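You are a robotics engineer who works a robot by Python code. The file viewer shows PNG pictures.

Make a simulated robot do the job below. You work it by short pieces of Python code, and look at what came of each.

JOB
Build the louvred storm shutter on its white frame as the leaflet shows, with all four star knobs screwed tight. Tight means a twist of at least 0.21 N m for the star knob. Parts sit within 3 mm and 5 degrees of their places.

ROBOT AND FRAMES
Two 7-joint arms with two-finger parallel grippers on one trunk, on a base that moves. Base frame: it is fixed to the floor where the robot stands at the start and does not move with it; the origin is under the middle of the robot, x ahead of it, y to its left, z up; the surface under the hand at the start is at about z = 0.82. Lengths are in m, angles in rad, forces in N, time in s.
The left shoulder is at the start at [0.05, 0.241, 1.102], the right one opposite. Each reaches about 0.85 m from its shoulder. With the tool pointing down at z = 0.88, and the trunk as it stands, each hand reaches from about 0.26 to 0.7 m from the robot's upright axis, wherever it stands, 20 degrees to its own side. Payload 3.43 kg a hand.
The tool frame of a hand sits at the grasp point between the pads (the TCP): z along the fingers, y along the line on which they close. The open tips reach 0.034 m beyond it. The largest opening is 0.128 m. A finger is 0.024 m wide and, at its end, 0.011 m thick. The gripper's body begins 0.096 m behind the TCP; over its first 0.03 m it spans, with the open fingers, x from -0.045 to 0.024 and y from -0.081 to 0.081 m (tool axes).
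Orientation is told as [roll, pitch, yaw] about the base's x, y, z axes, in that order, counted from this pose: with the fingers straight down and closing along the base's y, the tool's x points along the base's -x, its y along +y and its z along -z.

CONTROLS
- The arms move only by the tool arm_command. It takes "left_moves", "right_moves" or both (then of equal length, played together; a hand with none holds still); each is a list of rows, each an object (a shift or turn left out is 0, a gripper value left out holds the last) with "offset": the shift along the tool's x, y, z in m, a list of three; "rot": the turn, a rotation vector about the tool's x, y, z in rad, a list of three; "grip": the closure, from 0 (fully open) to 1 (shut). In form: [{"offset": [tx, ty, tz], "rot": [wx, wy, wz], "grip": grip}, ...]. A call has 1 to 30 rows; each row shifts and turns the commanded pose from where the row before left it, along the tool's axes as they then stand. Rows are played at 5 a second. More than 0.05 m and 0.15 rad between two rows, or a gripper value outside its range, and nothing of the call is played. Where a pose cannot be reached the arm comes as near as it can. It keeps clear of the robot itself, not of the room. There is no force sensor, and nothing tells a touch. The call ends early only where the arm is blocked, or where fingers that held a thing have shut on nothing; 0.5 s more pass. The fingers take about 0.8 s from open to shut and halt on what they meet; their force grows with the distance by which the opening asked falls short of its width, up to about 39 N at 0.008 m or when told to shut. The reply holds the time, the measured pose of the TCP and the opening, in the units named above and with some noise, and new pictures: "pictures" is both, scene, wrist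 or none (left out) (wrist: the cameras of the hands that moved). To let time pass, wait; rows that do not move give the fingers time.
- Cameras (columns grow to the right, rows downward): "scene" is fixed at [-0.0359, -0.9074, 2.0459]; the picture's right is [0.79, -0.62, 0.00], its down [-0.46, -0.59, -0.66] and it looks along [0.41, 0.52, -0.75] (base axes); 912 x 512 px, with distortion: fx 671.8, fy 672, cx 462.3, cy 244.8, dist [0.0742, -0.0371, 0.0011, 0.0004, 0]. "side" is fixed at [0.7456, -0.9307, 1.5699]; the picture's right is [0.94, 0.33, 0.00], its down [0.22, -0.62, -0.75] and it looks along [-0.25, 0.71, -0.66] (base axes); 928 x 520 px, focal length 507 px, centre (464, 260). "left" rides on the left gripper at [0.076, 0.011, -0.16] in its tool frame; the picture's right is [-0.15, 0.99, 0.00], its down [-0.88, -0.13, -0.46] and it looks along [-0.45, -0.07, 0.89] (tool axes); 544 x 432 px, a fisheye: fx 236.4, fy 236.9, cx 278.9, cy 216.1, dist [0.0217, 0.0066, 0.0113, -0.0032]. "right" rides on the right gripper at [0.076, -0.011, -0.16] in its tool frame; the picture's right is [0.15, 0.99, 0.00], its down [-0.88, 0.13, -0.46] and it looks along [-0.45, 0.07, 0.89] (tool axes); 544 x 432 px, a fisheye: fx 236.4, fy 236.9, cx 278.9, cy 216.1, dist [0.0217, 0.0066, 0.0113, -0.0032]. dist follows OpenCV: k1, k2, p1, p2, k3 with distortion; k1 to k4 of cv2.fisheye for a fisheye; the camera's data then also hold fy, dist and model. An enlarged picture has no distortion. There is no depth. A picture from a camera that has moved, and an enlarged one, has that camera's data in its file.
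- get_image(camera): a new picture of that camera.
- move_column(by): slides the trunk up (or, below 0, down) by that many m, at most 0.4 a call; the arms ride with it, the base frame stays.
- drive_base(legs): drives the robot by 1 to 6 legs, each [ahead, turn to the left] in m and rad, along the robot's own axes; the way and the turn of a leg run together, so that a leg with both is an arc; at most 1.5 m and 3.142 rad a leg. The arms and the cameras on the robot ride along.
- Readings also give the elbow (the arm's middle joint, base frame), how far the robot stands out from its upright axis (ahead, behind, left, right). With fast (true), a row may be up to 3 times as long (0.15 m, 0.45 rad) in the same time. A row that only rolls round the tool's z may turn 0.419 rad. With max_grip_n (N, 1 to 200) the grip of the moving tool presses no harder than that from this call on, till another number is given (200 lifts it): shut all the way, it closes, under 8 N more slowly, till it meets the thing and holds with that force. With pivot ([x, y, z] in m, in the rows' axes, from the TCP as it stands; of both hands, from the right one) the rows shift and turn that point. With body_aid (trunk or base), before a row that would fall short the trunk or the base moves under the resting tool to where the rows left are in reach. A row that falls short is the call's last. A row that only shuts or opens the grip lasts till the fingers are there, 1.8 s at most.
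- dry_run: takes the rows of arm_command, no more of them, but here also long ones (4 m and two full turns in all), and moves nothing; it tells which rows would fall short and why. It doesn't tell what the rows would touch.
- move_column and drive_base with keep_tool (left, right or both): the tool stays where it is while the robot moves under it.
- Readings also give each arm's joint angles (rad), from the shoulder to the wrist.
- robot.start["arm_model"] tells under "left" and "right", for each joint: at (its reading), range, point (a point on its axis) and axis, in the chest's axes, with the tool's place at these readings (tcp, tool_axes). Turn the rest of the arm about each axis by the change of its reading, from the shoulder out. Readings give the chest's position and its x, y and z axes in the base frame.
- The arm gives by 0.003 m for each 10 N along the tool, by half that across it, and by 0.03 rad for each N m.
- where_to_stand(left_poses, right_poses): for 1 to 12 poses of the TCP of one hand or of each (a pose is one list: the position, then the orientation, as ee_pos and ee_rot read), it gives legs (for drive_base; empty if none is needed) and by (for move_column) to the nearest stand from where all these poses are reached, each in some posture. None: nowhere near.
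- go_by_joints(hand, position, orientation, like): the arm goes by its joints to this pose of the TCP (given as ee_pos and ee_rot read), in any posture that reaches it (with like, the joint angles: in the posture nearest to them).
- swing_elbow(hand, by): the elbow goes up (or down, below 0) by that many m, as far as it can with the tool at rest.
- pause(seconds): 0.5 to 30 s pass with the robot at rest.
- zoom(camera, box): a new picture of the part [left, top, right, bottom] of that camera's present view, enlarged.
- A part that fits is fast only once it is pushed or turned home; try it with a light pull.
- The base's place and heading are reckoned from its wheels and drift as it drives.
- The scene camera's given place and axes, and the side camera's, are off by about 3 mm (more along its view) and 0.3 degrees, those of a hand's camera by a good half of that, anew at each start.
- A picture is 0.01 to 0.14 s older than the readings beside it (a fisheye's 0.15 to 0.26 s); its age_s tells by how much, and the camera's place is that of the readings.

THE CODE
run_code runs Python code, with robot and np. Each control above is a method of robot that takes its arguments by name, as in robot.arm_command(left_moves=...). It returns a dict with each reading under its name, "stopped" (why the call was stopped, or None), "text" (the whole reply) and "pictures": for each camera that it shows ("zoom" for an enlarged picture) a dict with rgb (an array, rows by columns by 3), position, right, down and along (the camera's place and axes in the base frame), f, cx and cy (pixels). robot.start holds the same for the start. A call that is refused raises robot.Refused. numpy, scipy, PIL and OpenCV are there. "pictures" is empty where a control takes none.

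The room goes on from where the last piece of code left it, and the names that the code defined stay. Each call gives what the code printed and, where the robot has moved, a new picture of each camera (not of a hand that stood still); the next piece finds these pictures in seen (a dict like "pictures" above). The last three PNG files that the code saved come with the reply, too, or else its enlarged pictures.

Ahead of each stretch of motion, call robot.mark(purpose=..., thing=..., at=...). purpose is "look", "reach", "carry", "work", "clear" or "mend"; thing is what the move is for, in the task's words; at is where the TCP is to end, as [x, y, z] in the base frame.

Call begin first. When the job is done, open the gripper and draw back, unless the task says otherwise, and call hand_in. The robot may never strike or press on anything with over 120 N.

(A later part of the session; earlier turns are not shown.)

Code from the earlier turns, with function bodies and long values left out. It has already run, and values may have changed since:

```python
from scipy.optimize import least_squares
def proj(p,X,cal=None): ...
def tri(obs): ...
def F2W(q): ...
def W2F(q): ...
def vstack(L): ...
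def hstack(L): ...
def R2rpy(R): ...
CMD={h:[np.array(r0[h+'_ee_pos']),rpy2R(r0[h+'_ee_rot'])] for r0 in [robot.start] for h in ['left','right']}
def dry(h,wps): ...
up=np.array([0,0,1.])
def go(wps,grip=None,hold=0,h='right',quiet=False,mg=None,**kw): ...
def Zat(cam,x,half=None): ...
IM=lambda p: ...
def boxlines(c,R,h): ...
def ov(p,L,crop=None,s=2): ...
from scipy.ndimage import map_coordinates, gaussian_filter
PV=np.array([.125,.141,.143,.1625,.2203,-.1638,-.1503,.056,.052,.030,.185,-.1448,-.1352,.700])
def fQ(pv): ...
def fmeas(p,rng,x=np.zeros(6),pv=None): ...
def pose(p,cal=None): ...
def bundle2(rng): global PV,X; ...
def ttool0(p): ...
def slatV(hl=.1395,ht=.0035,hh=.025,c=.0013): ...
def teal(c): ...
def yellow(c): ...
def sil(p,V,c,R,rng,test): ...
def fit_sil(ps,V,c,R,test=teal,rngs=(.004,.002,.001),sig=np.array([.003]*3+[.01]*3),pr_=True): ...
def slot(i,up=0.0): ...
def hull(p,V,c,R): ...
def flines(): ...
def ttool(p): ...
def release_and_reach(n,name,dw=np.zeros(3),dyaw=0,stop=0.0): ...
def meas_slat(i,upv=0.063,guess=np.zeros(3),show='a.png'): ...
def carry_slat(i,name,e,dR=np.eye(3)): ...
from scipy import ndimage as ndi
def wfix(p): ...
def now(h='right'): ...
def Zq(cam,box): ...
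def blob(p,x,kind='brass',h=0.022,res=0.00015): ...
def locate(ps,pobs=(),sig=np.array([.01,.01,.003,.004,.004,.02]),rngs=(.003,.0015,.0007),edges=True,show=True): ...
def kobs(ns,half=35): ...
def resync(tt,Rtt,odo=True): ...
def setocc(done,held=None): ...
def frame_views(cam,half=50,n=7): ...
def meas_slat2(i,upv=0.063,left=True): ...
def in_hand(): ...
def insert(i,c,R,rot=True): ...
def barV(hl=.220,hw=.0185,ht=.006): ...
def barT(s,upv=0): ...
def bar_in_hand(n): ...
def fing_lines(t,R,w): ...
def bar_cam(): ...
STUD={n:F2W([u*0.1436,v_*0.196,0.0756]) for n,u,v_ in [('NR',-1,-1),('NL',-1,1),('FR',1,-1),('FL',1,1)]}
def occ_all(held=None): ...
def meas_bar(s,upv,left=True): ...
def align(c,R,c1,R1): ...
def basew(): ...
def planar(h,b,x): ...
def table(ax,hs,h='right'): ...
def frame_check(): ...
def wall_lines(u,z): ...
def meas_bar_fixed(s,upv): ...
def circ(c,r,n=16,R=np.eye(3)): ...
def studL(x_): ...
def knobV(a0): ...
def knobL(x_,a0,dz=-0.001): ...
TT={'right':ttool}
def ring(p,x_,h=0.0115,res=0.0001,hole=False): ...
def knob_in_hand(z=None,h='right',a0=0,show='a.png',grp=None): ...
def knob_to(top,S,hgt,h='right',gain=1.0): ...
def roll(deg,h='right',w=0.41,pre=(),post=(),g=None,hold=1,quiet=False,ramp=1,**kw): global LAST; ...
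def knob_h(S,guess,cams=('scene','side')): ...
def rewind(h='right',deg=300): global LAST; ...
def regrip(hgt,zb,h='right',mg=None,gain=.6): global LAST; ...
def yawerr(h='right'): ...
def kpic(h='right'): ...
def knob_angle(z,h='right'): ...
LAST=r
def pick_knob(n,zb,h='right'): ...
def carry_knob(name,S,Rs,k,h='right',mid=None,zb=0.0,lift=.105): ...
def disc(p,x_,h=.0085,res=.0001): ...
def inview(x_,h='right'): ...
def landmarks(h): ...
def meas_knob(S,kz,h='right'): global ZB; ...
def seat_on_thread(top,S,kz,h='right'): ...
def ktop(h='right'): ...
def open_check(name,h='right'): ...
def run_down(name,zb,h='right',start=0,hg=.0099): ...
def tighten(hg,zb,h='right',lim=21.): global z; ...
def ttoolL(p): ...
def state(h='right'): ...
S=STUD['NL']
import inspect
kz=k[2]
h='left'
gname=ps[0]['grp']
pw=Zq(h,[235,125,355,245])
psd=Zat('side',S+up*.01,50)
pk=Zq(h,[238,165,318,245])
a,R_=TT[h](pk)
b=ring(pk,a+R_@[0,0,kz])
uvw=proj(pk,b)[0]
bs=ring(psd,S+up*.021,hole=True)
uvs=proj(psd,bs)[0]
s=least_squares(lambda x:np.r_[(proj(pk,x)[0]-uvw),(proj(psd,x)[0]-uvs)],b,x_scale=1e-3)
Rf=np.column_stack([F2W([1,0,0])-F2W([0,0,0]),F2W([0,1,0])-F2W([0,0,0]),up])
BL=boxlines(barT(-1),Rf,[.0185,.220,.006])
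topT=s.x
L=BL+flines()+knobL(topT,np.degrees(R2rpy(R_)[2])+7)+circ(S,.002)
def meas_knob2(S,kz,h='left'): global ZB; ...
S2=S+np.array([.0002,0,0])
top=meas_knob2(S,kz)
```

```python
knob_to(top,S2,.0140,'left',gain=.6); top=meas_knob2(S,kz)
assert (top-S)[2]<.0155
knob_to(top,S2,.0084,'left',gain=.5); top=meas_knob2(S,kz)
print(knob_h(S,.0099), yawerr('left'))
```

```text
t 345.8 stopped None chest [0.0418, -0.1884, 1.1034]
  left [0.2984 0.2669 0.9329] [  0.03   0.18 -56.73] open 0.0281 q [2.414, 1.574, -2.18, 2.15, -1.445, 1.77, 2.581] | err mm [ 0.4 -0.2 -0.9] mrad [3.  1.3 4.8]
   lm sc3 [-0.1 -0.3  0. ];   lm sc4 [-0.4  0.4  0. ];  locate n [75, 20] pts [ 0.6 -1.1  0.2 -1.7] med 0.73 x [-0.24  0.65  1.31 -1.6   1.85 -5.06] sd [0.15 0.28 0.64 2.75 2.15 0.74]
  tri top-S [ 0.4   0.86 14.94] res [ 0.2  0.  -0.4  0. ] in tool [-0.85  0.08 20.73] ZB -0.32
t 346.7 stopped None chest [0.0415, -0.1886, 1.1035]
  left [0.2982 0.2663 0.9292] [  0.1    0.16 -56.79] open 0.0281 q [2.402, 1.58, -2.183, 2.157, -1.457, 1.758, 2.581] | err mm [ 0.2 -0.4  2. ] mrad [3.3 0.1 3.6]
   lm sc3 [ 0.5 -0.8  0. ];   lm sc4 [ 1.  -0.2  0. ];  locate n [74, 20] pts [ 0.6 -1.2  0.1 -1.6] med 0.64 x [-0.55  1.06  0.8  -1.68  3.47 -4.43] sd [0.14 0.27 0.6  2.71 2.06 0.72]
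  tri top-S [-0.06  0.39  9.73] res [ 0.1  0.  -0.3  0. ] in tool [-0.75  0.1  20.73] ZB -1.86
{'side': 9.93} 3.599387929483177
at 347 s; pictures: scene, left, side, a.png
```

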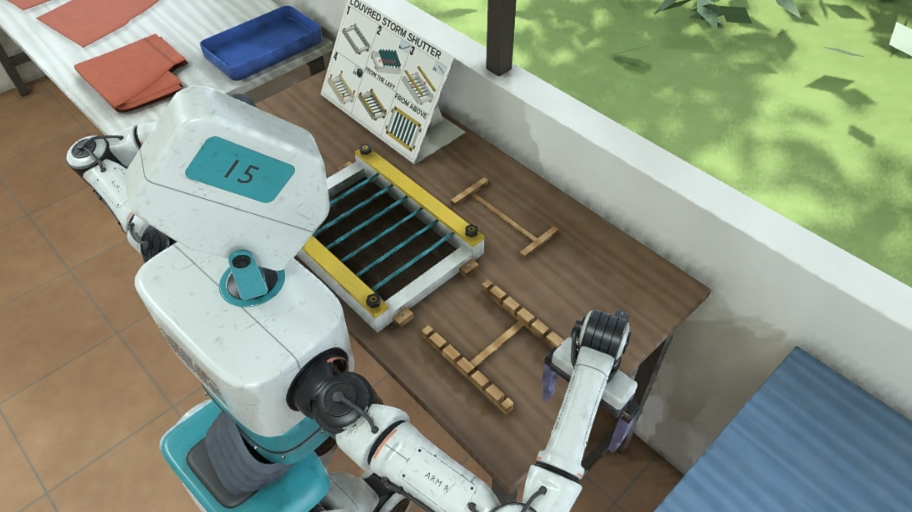

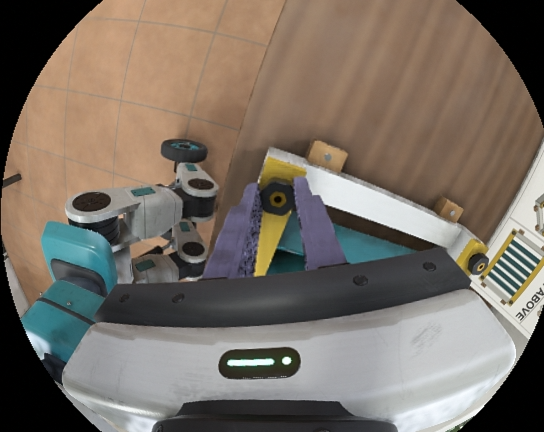

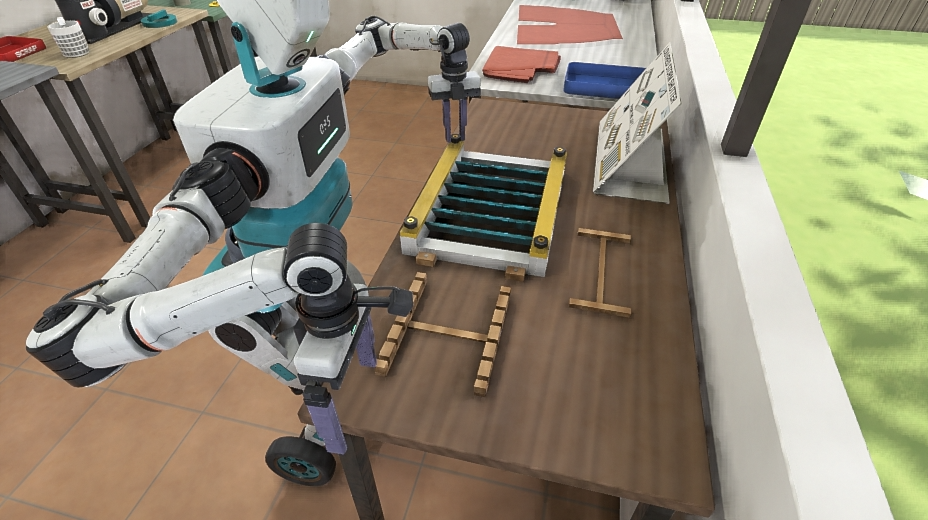

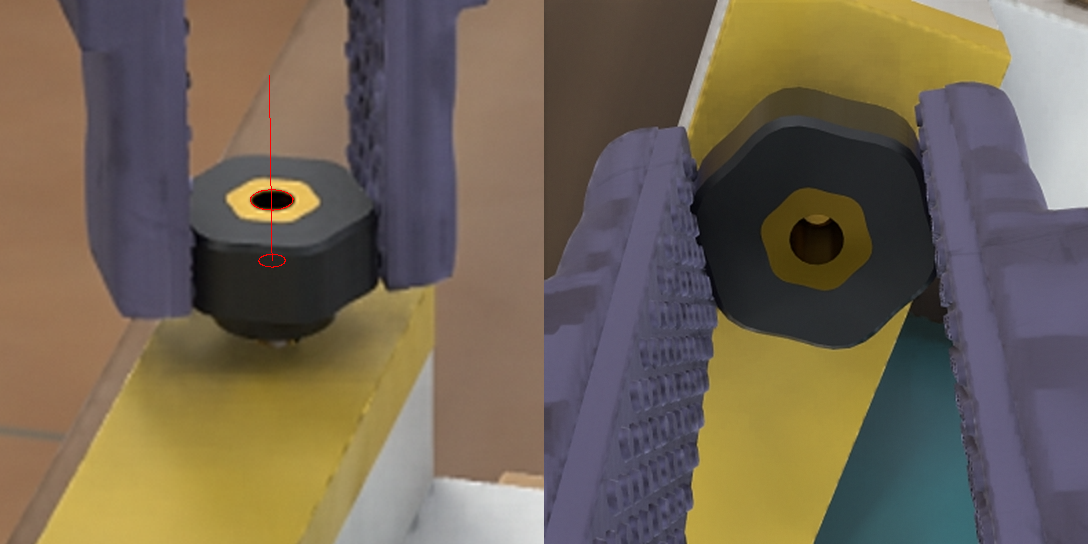

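```python
print([l for l in LAST['text'].split('\n') if 'allow' in l])
zb=-0.0014
hg=run_down('fourth star knob',zb,'left')
state('left')
```

```text
["left joints allow a turn about the tool's z of: [5.585, -0.349]"]
0 9.07 {} lag 1.1 open 0.0281
     {'side': 9.12}
  knob in tool [-0.93  0.1  20.58]
  gripped 0.0301
1 8.23 {} lag -1.1 open 0.0301
     {'side': 8.27}
  knob in tool [ 0.67 -0.68 20.42]
  gripped 0.03
2 7.4 {} lag -1.1 open 0.0301
     {'side': 7.43}
  knob in tool [-0.29  0.68 20.57]
  gripped 0.0282
3 6.57 {} lag 6.3 open 0.0282
     {'side': 6.62}
  left [0.2965 0.2653 0.9268] [  0.01  -0.02 -56.39] open 0.0443 q [0.728, 1.595, -0.527, 2.159, -1.445, 1.724, 2.583] | err mm [-1.3 -1.1 -0.4] mrad [-0.2 -0.2 10.7]
at 385 s; pictures: scene, left, side, a.png
```

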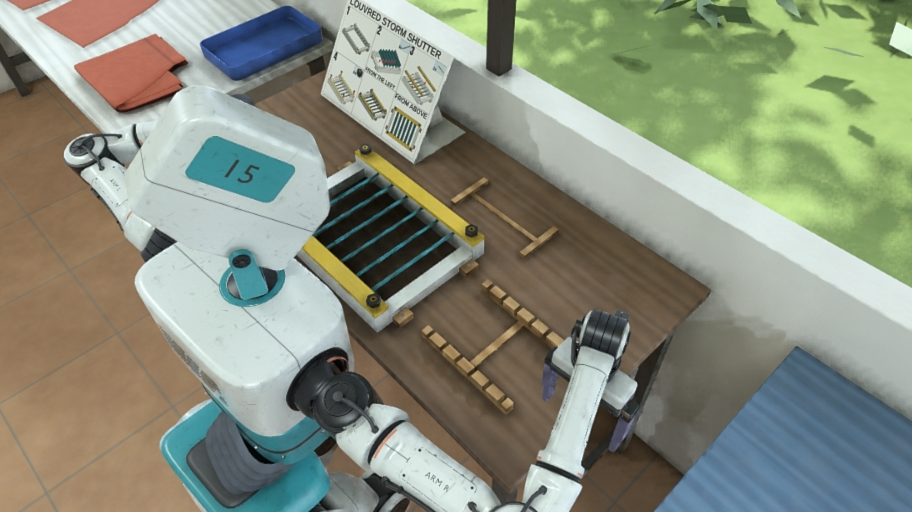

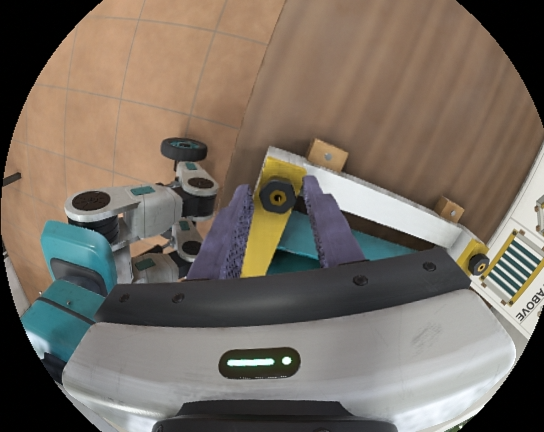

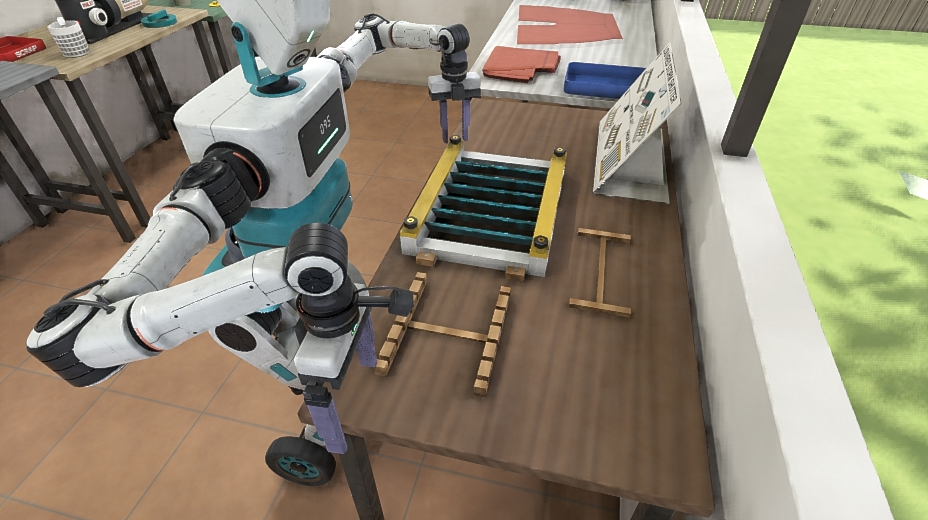

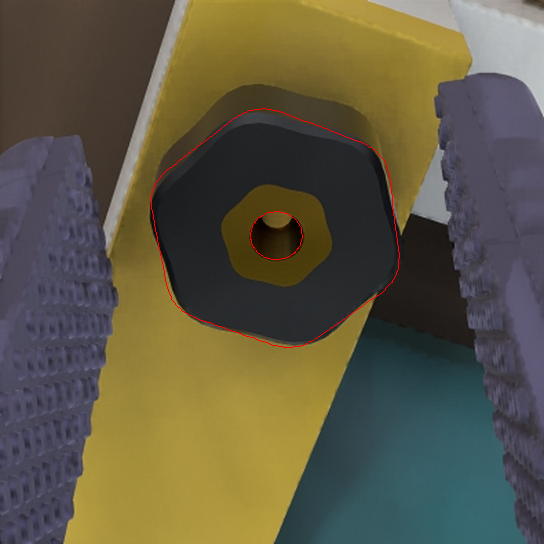

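```python
h='left'
z=regrip(hg,zb,h,mg=200); tot=0; print('  start',round(yawerr(h),1)); I=[ktop(h)]; base=None
for d in[262,12,7,7,7,7]:
    roll(d,h,w=.27 if d>100 else .075,ramp=2 if d>100 else 0,quiet=True,hold=1); tot+=d; e=yawerr(h); print(tot,'lag',round(e,1),LAST[h+'_opening'],LAST[h+'_joint angles']); I.append(ktop(h))
    if base is None: base=min(e,10)
    if e-base>20: break
hstack([I[0]]+I[1:][-3:]).save('b.png')
```

```text
knob in tool [ 0.08  0.24 22.  ]
  gripped 0.0296
  start 7.1
262 lag 10.3 0.0296 [0.682, 1.588, -0.487, 2.157, -1.447, 1.728, -1.986]
274 lag 20.3 0.0296 [0.679, 1.593, -0.487, 2.157, -1.445, 1.721, -2.19]
281 lag 21.3 0.0295 [0.679, 1.597, -0.487, 2.157, -1.442, 1.716, -2.313]
288 lag 16.1 0.0299 [0.677, 1.595, -0.485, 2.161, -1.447, 1.719, -2.435]
295 lag 19.8 0.0296 [0.675, 1.602, -0.487, 2.157, -1.442, 1.707, -2.562]
302 lag 13.9 0.0289 [0.675, 1.597, -0.483, 2.157, -1.442, 1.717, -2.686]
at 394 s; pictures: scene, left, side, a.png, b.png
```

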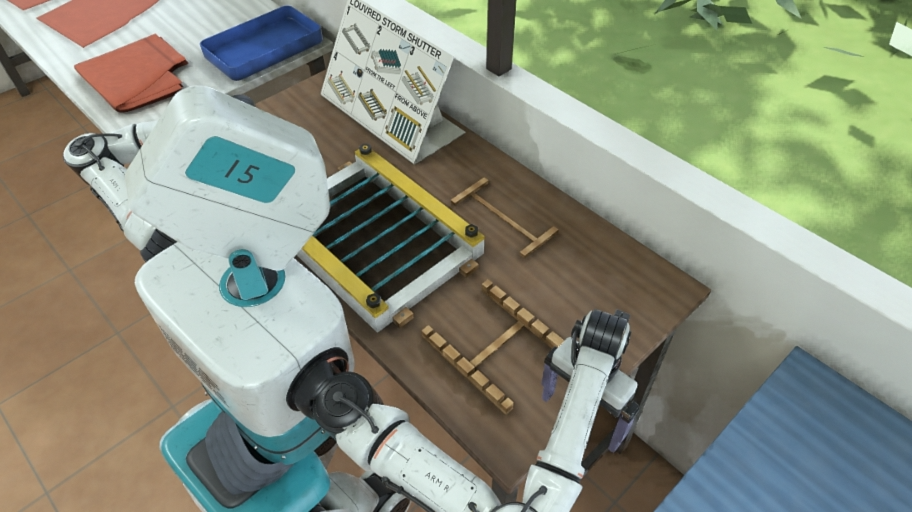

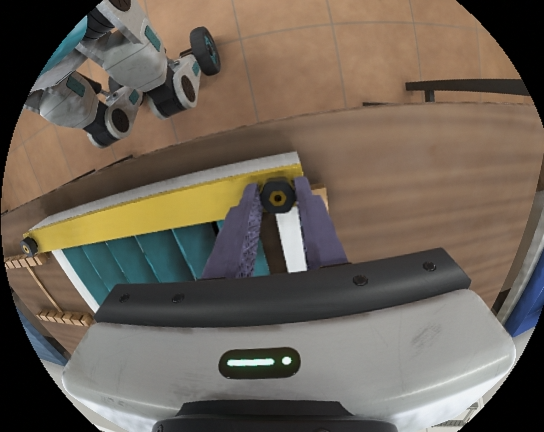

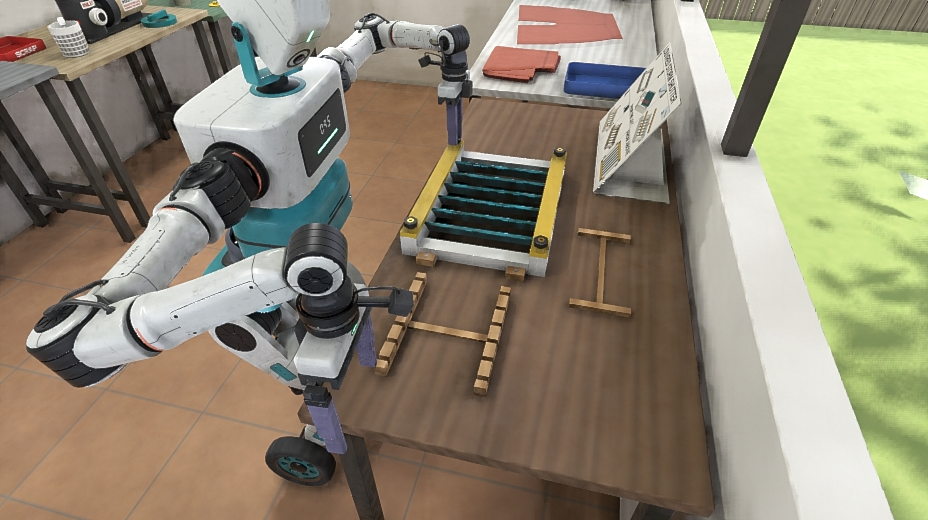

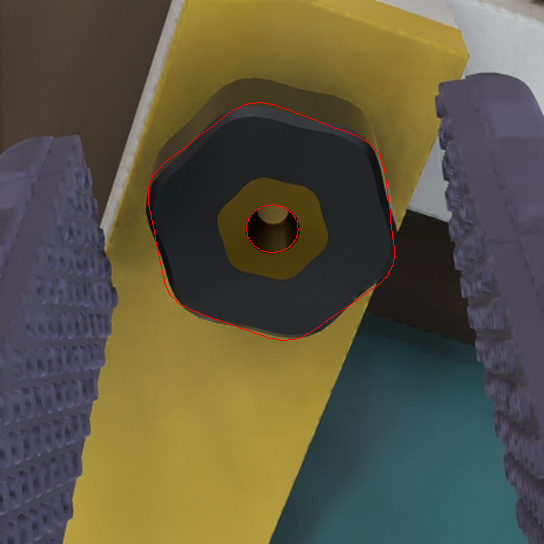

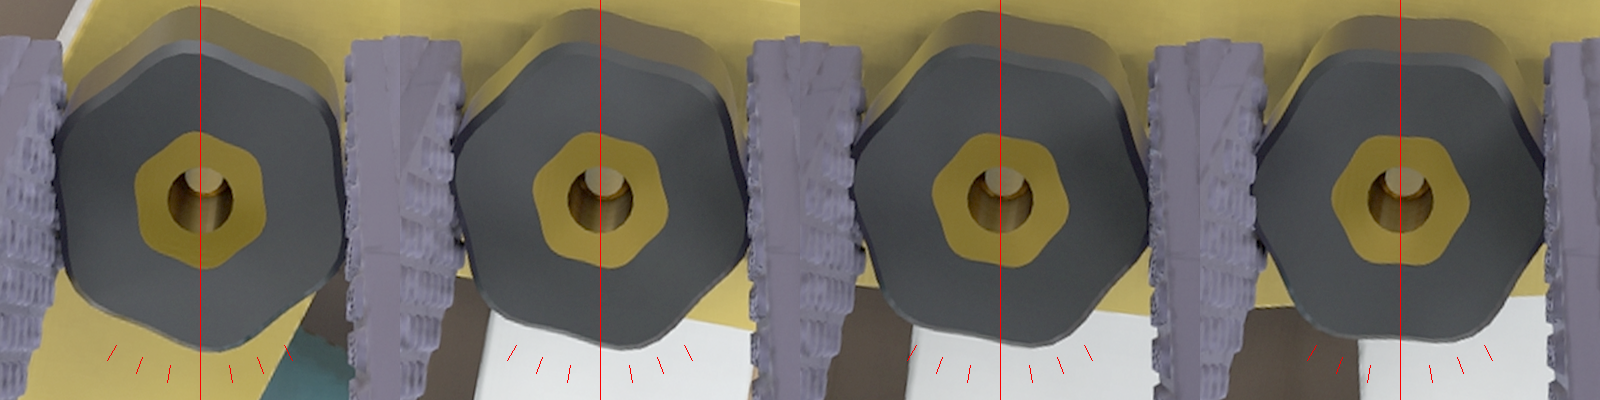

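```python
def hexang(Im):
    a=np.array(Im).astype(float); a[:,199:202]=(a[:,198:199]+a[:,202:203])/2
    a=gaussian_filter(a,(1,1,0)); s=(a[...,0]+a[...,1])/2-a[...,2]
    yy,xx=np.mgrid[:a.shape[0],:a.shape[1]]; r=np.hypot(xx-200,yy-200)
    th=.5*np.percentile(s[(r>40)&(r<55)],50); m=ndi.binary_fill_holes(((s>th)|(r<45))&(r<85))
    cy,cx=ndi.center_of_mass(m); zc=((yy-cy)+1j*(xx-cx))[m]
    return np.degrees(np.angle((zc**6).sum()))/6
for t_,Im in zip([0,262,274,281,288,295,302],I): a_=hexang(Im); print(t_,round(a_,1),'knob turned',round(t_-(a_-hexang(I[0])),1))
vstack([hstack(I[:4]),hstack(I[3:])]).save('b.png')
print(LAST['text'])
```

```text
0 6.9 knob turned 0.0
262 6.6 knob turned 262.4
274 6.8 knob turned 274.1
281 7.1 knob turned 280.9
288 14.6 knob turned 280.3
295 19.0 knob turned 282.9
302 27.3 knob turned 281.6
time: 394.2
left_ee_pos: [0.2953, 0.2614, 0.9243]
left_ee_rot: [-0.006, 0.002, 0.038]
left_opening: 0.0289
left_joint angles: [0.675, 1.597, -0.483, 2.157, -1.442, 1.717, -2.686]
left_elbow: [0.017, 0.3655, 1.113]
right_ee_pos: [0.4643, -0.6034, 0.9801]
right_ee_rot: [-0.003, 0.001, -2.955]
right_opening: 0.1279
right_joint angles: [1.794, 1.543, -1.436, 1.857, -1.457, 1.911, 0.311]
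right_elbow: [0.2038, -0.7202, 1.1105]
left joints allow a turn about the tool's z of: [0.175, -5.585]
trunk travel left (down, up): [-0.275, 0.126]
robot x, y, heading: [0.0419, -0.1883, 0.165]
stands out: [0.451, 0.28, 0.613, 0.606]
chest position: [0.0419, -0.1886, 1.1034]
chest axes: [[0.9869, 0.1613, -0.0001], [-0.1613, 0.9869, 0.0002], [0.0002, -0.0002, 1.0]]
at 394 s; pictures: b.png
```

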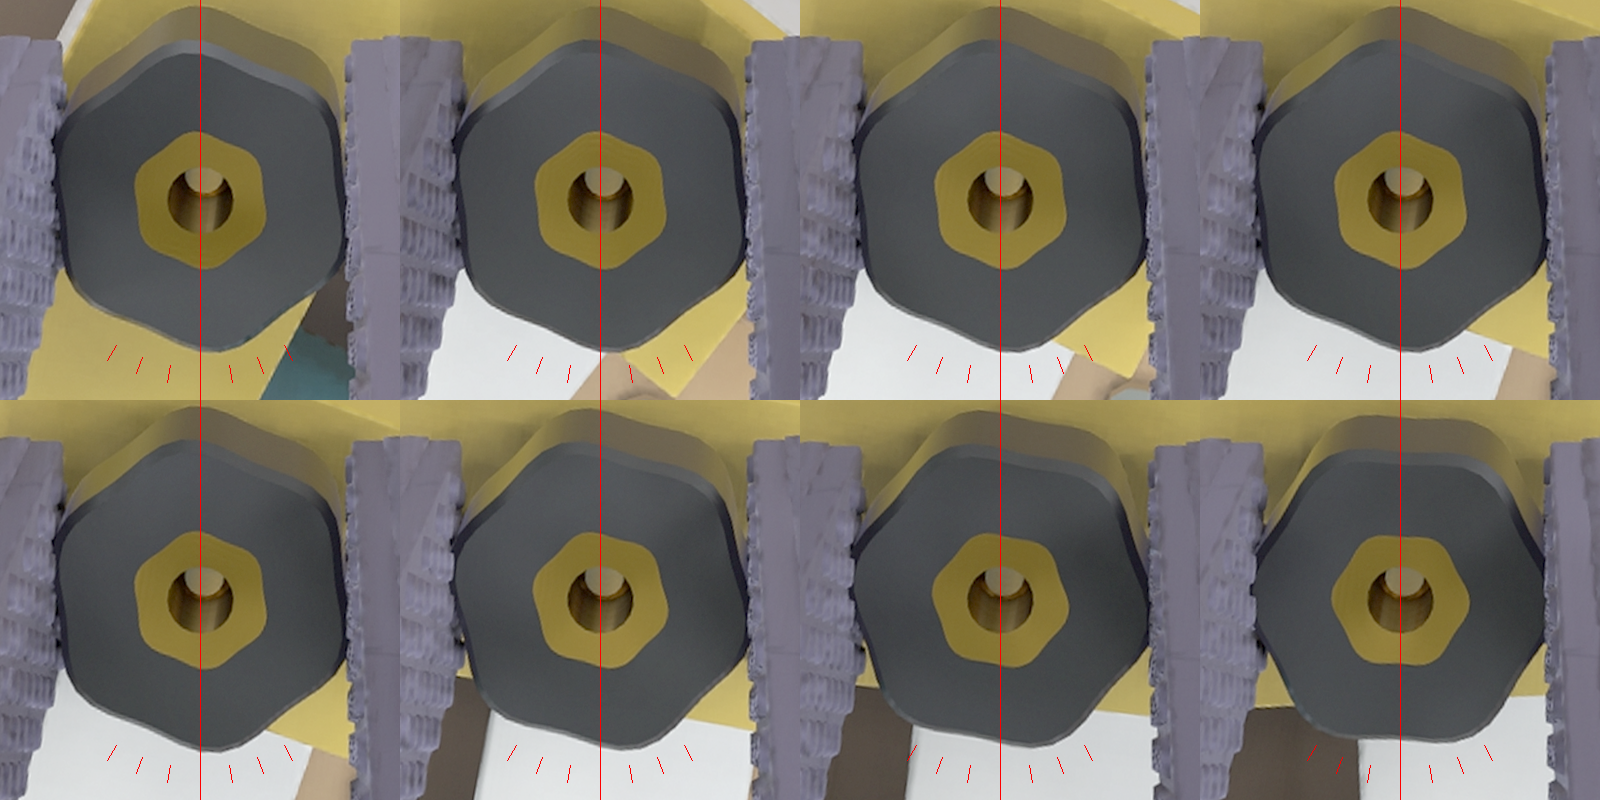

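```python
print([round(yawerr('left'),1) for _ in range(3)])
open_check('fourth star knob','left'); print(LAST['left_joint angles'], yawerr('left'))
Io=ktop('left'); print(hexang(Io))
```

```text
[np.float64(13.9), np.float64(13.9), np.float64(13.9)]
t 395.0 stopped None chest [0.0417, -0.1884, 1.1034]
  left [0.296  0.2662 0.9262] [-0.31  0.1   1.35] open 0.0458 q [0.675, 1.595, -0.483, 2.155, -1.443, 1.719, -2.695] | err mm [-1.8 -0.4  0. ] mrad [-5.4  1.6  6.1]
spring mrad 7.8 joint7 -9 -> N m 0.26 {}
[0.675, 1.595, -0.483, 2.155, -1.443, 1.719, -2.695] 6.134612647601108
29.114118062303096
at 395 s; pictures: scene, left, side, 1452_zoom.png, 1453_zoom.png, 1455_zoom.png
```

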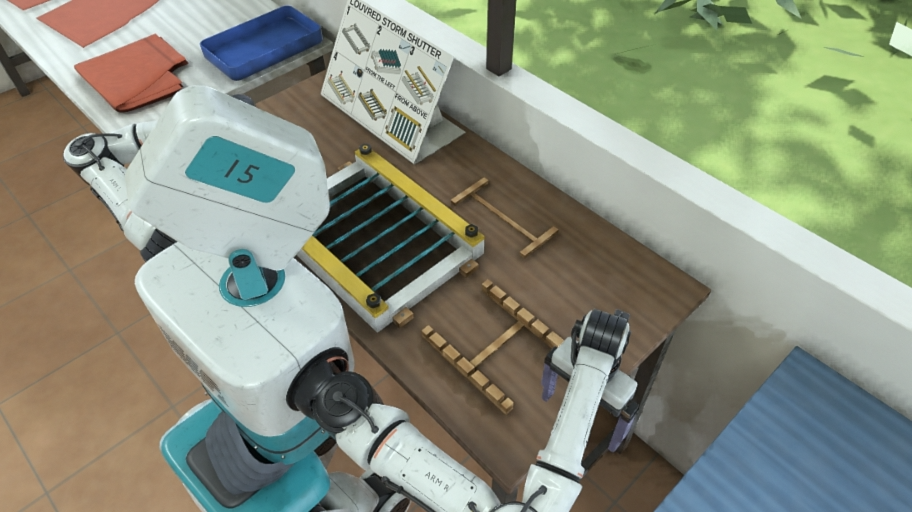

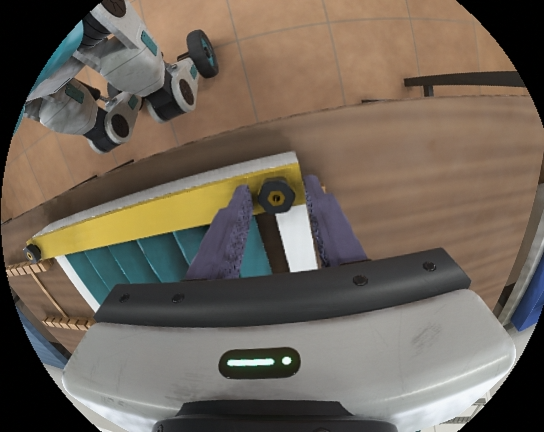

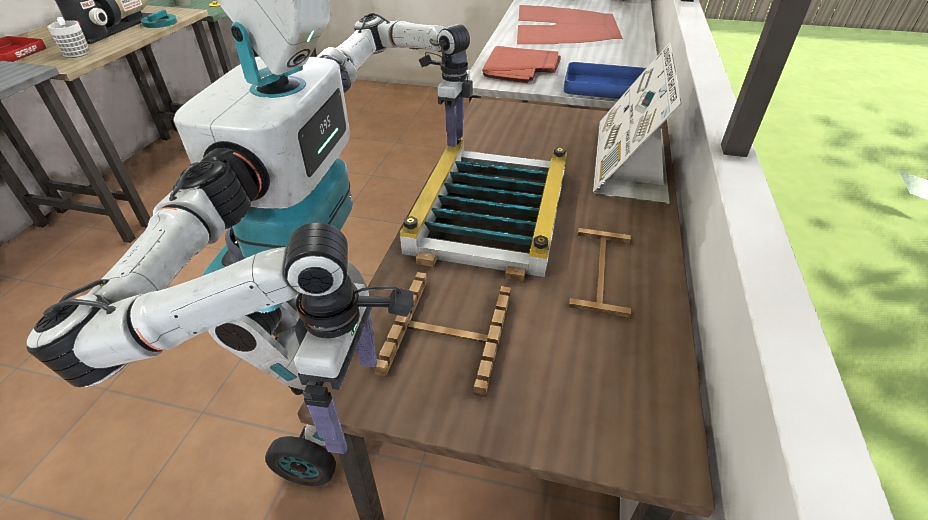

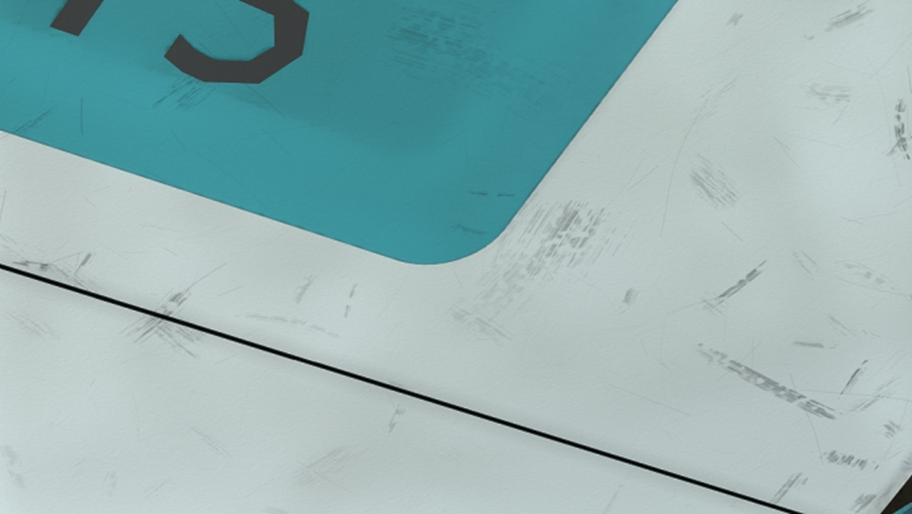

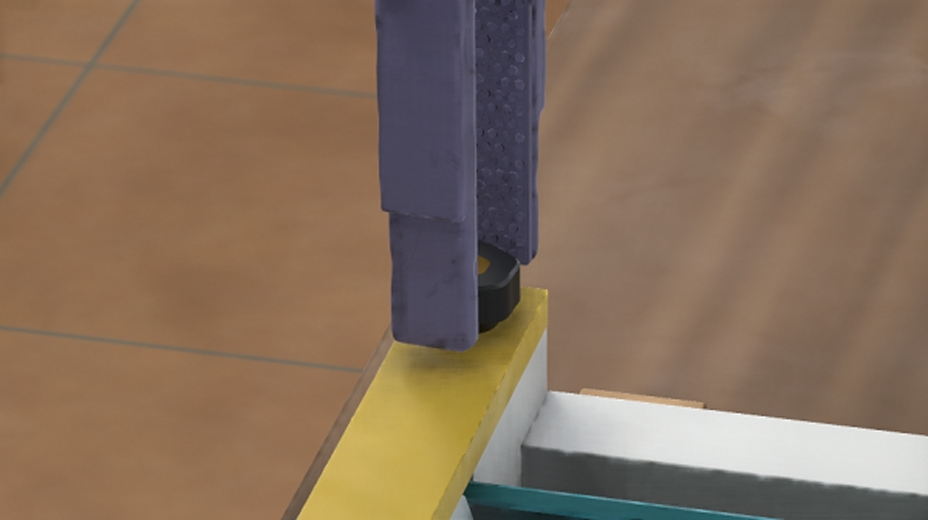

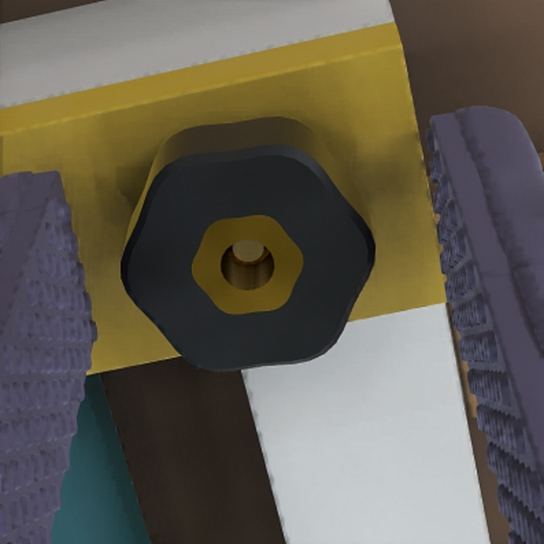

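```python
p,R=CMD['left']
end=np.array([0.30,0.35,1.02]); 
wps=[(p+up*.045,R,.02),(end,R)]
print(dry('left',[(w[0],w[1]) for w in wps])['text'])
robot.mark(purpose='clear',thing='fourth star knob',at=end.tolist())
go(wps,grip={1:0.0},hold=1,h='left',vmax=.03)
for n in STUD: print(n,knob_h(STUD[n],.0059))
print(frame_check())
```

```text
every row is in reach
every row is in reach
t 397.9 stopped None chest [0.0425, -0.1882, 1.1072]
  left [0.2977 0.3488 1.0202] [-0.25 -0.1   1.2 ] open 0.1278 q [1.881, 1.541, -1.401, 1.824, -1.428, 2.03, -2.958] | err mm [-2.3 -1.2  0.2] mrad [-4.3 -1.8  3.5]
NR {'side': 5.89}
NL {'side': 5.9}
FR {'side': 5.81}
FL {'scene': 6.02, 'side': 5.82}
frame shift mm,mm,mrad [-0.0529  0.0053 -0.1129] 0.14601751990278264
None
at 398 s; pictures: scene, left, side, 1477_zoom.png, 1478_zoom.png, 1479_zoom.png
```

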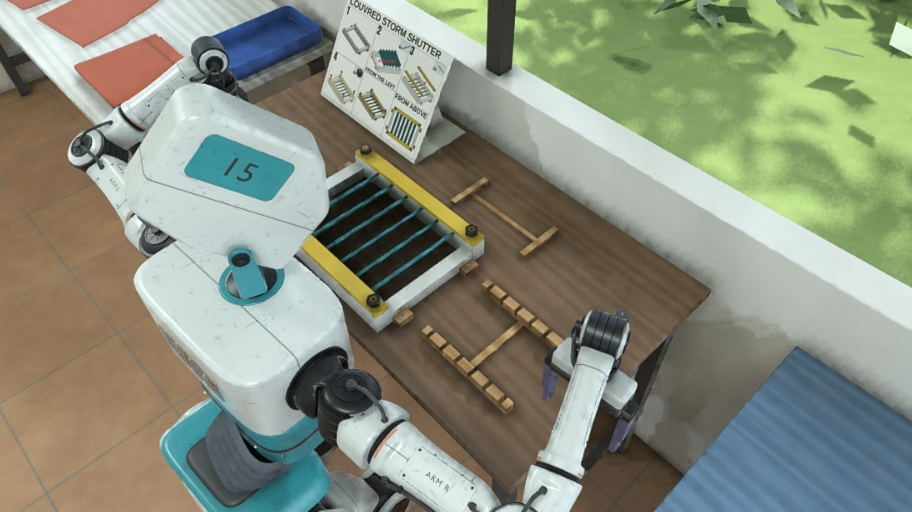

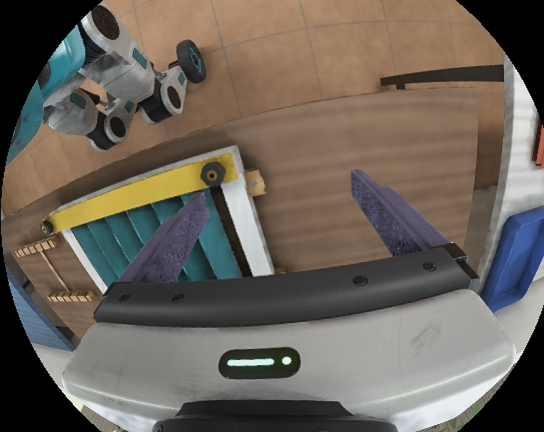

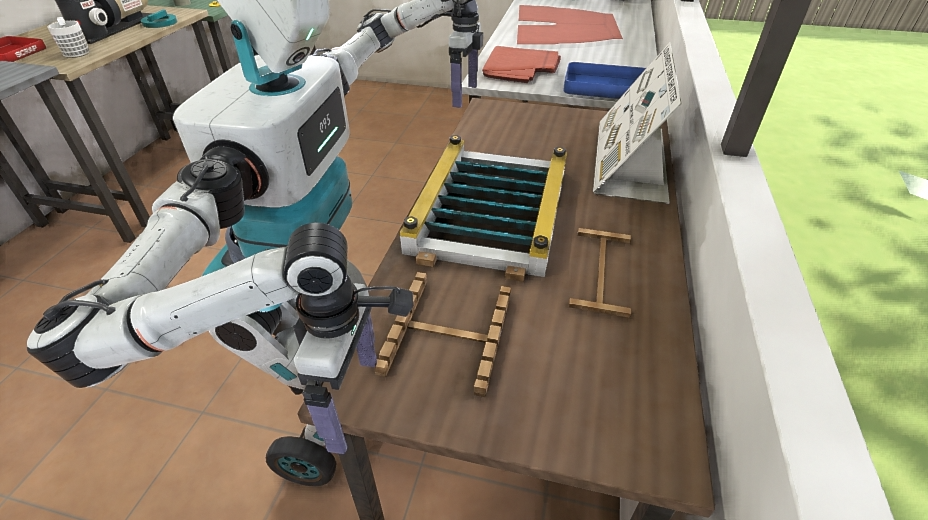

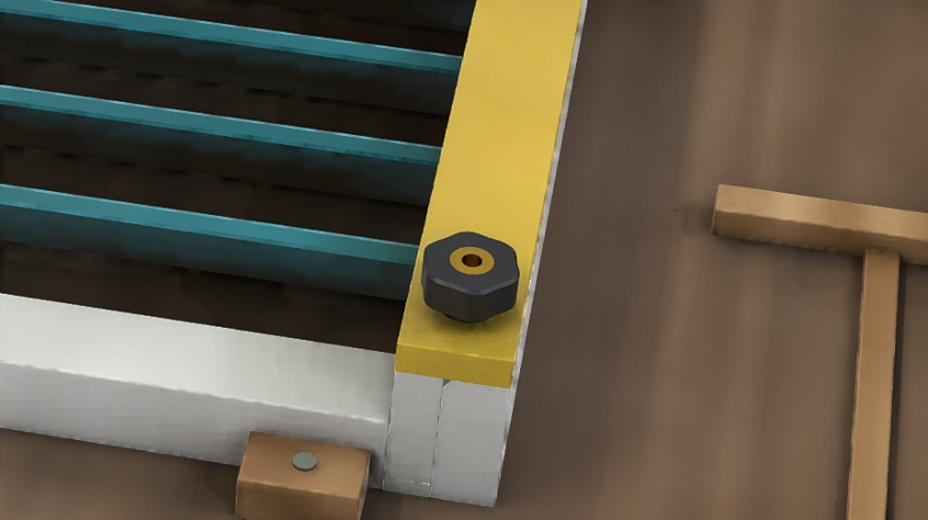

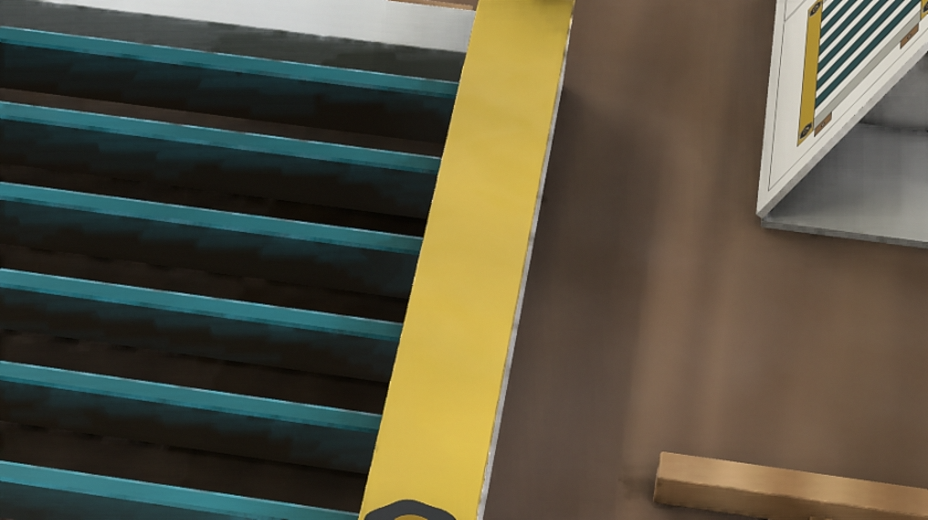

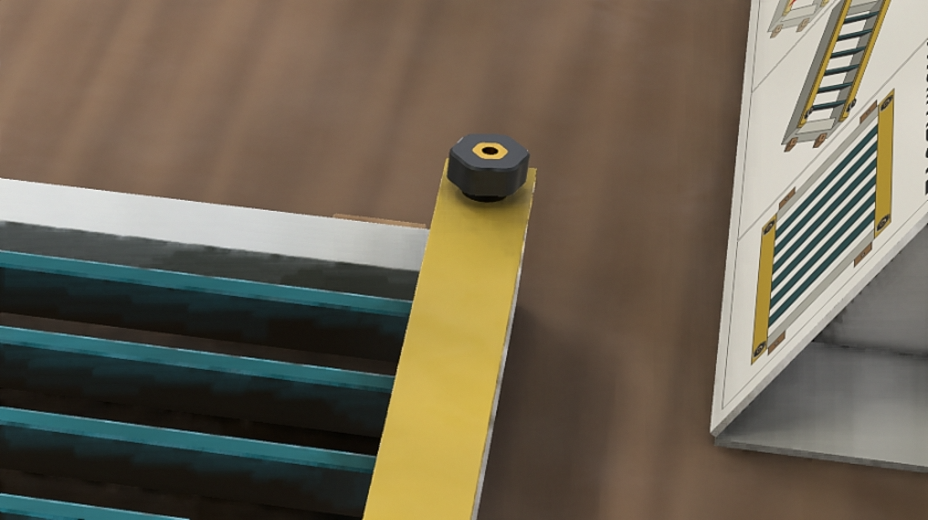

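```python
IM(Zq('side',[345,125,625,285])).save('a.png')
IM(Zq('scene',[250,0,550,168])).save('b.png')
hstack([ov(Zat('side',STUD[n],50),[],(STUD[n]-up*.008,200),2) for n in STUD]).save('c.png')
print(LAST['left_opening'],LAST['right_opening'],LAST['left_ee_pos'],LAST['right_ee_pos'])
```

```text
0.1278 0.1279 [0.296, 0.3433, 1.0189] [0.4642, -0.6034, 0.9802]
at 398 s; pictures: a.png, b.png, c.png
```

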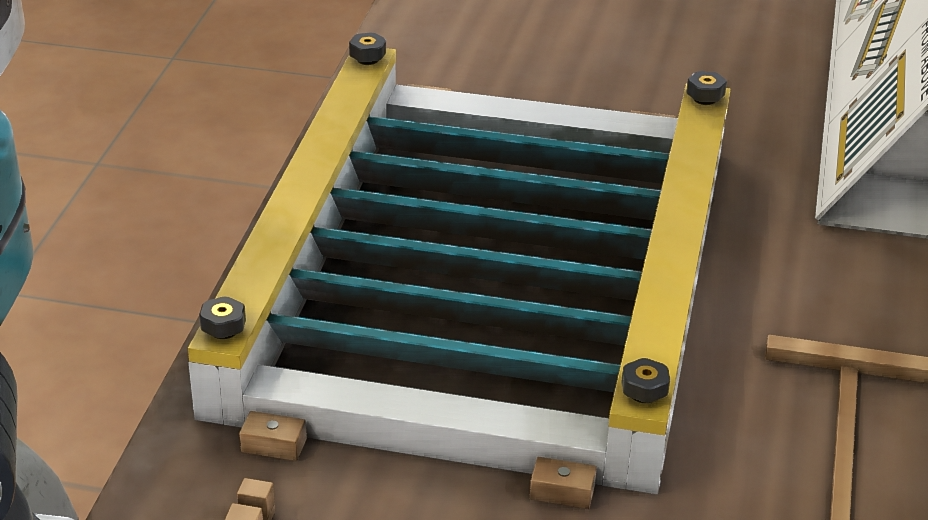

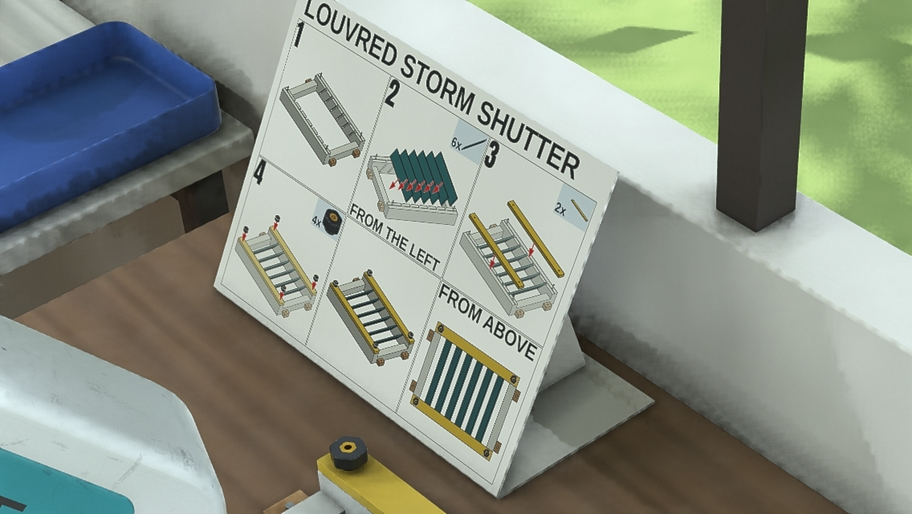

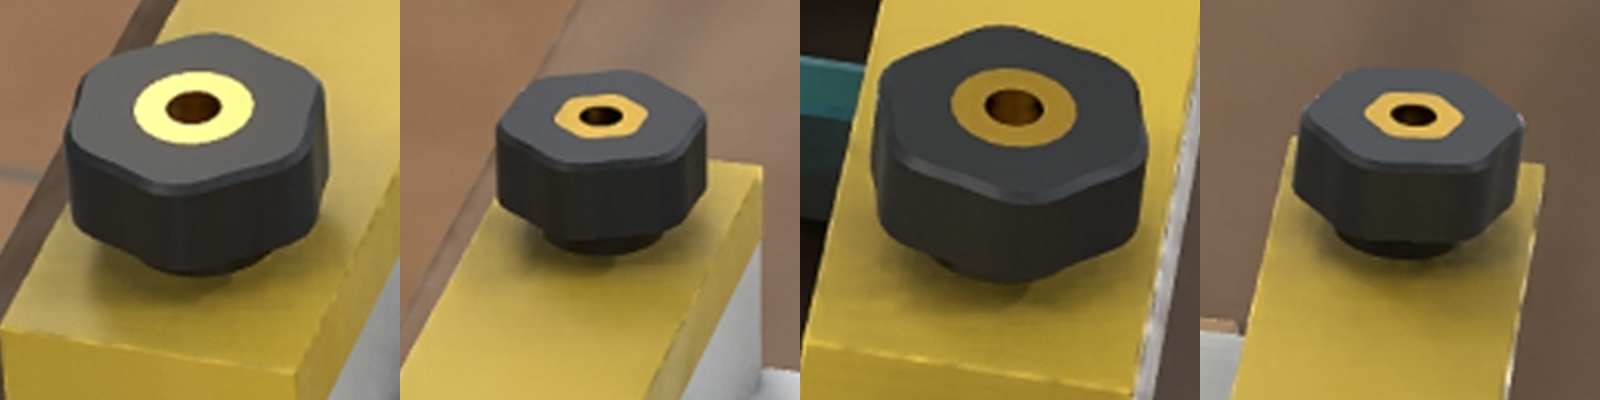

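Request:
hand_in()

```text
Handed in.
```

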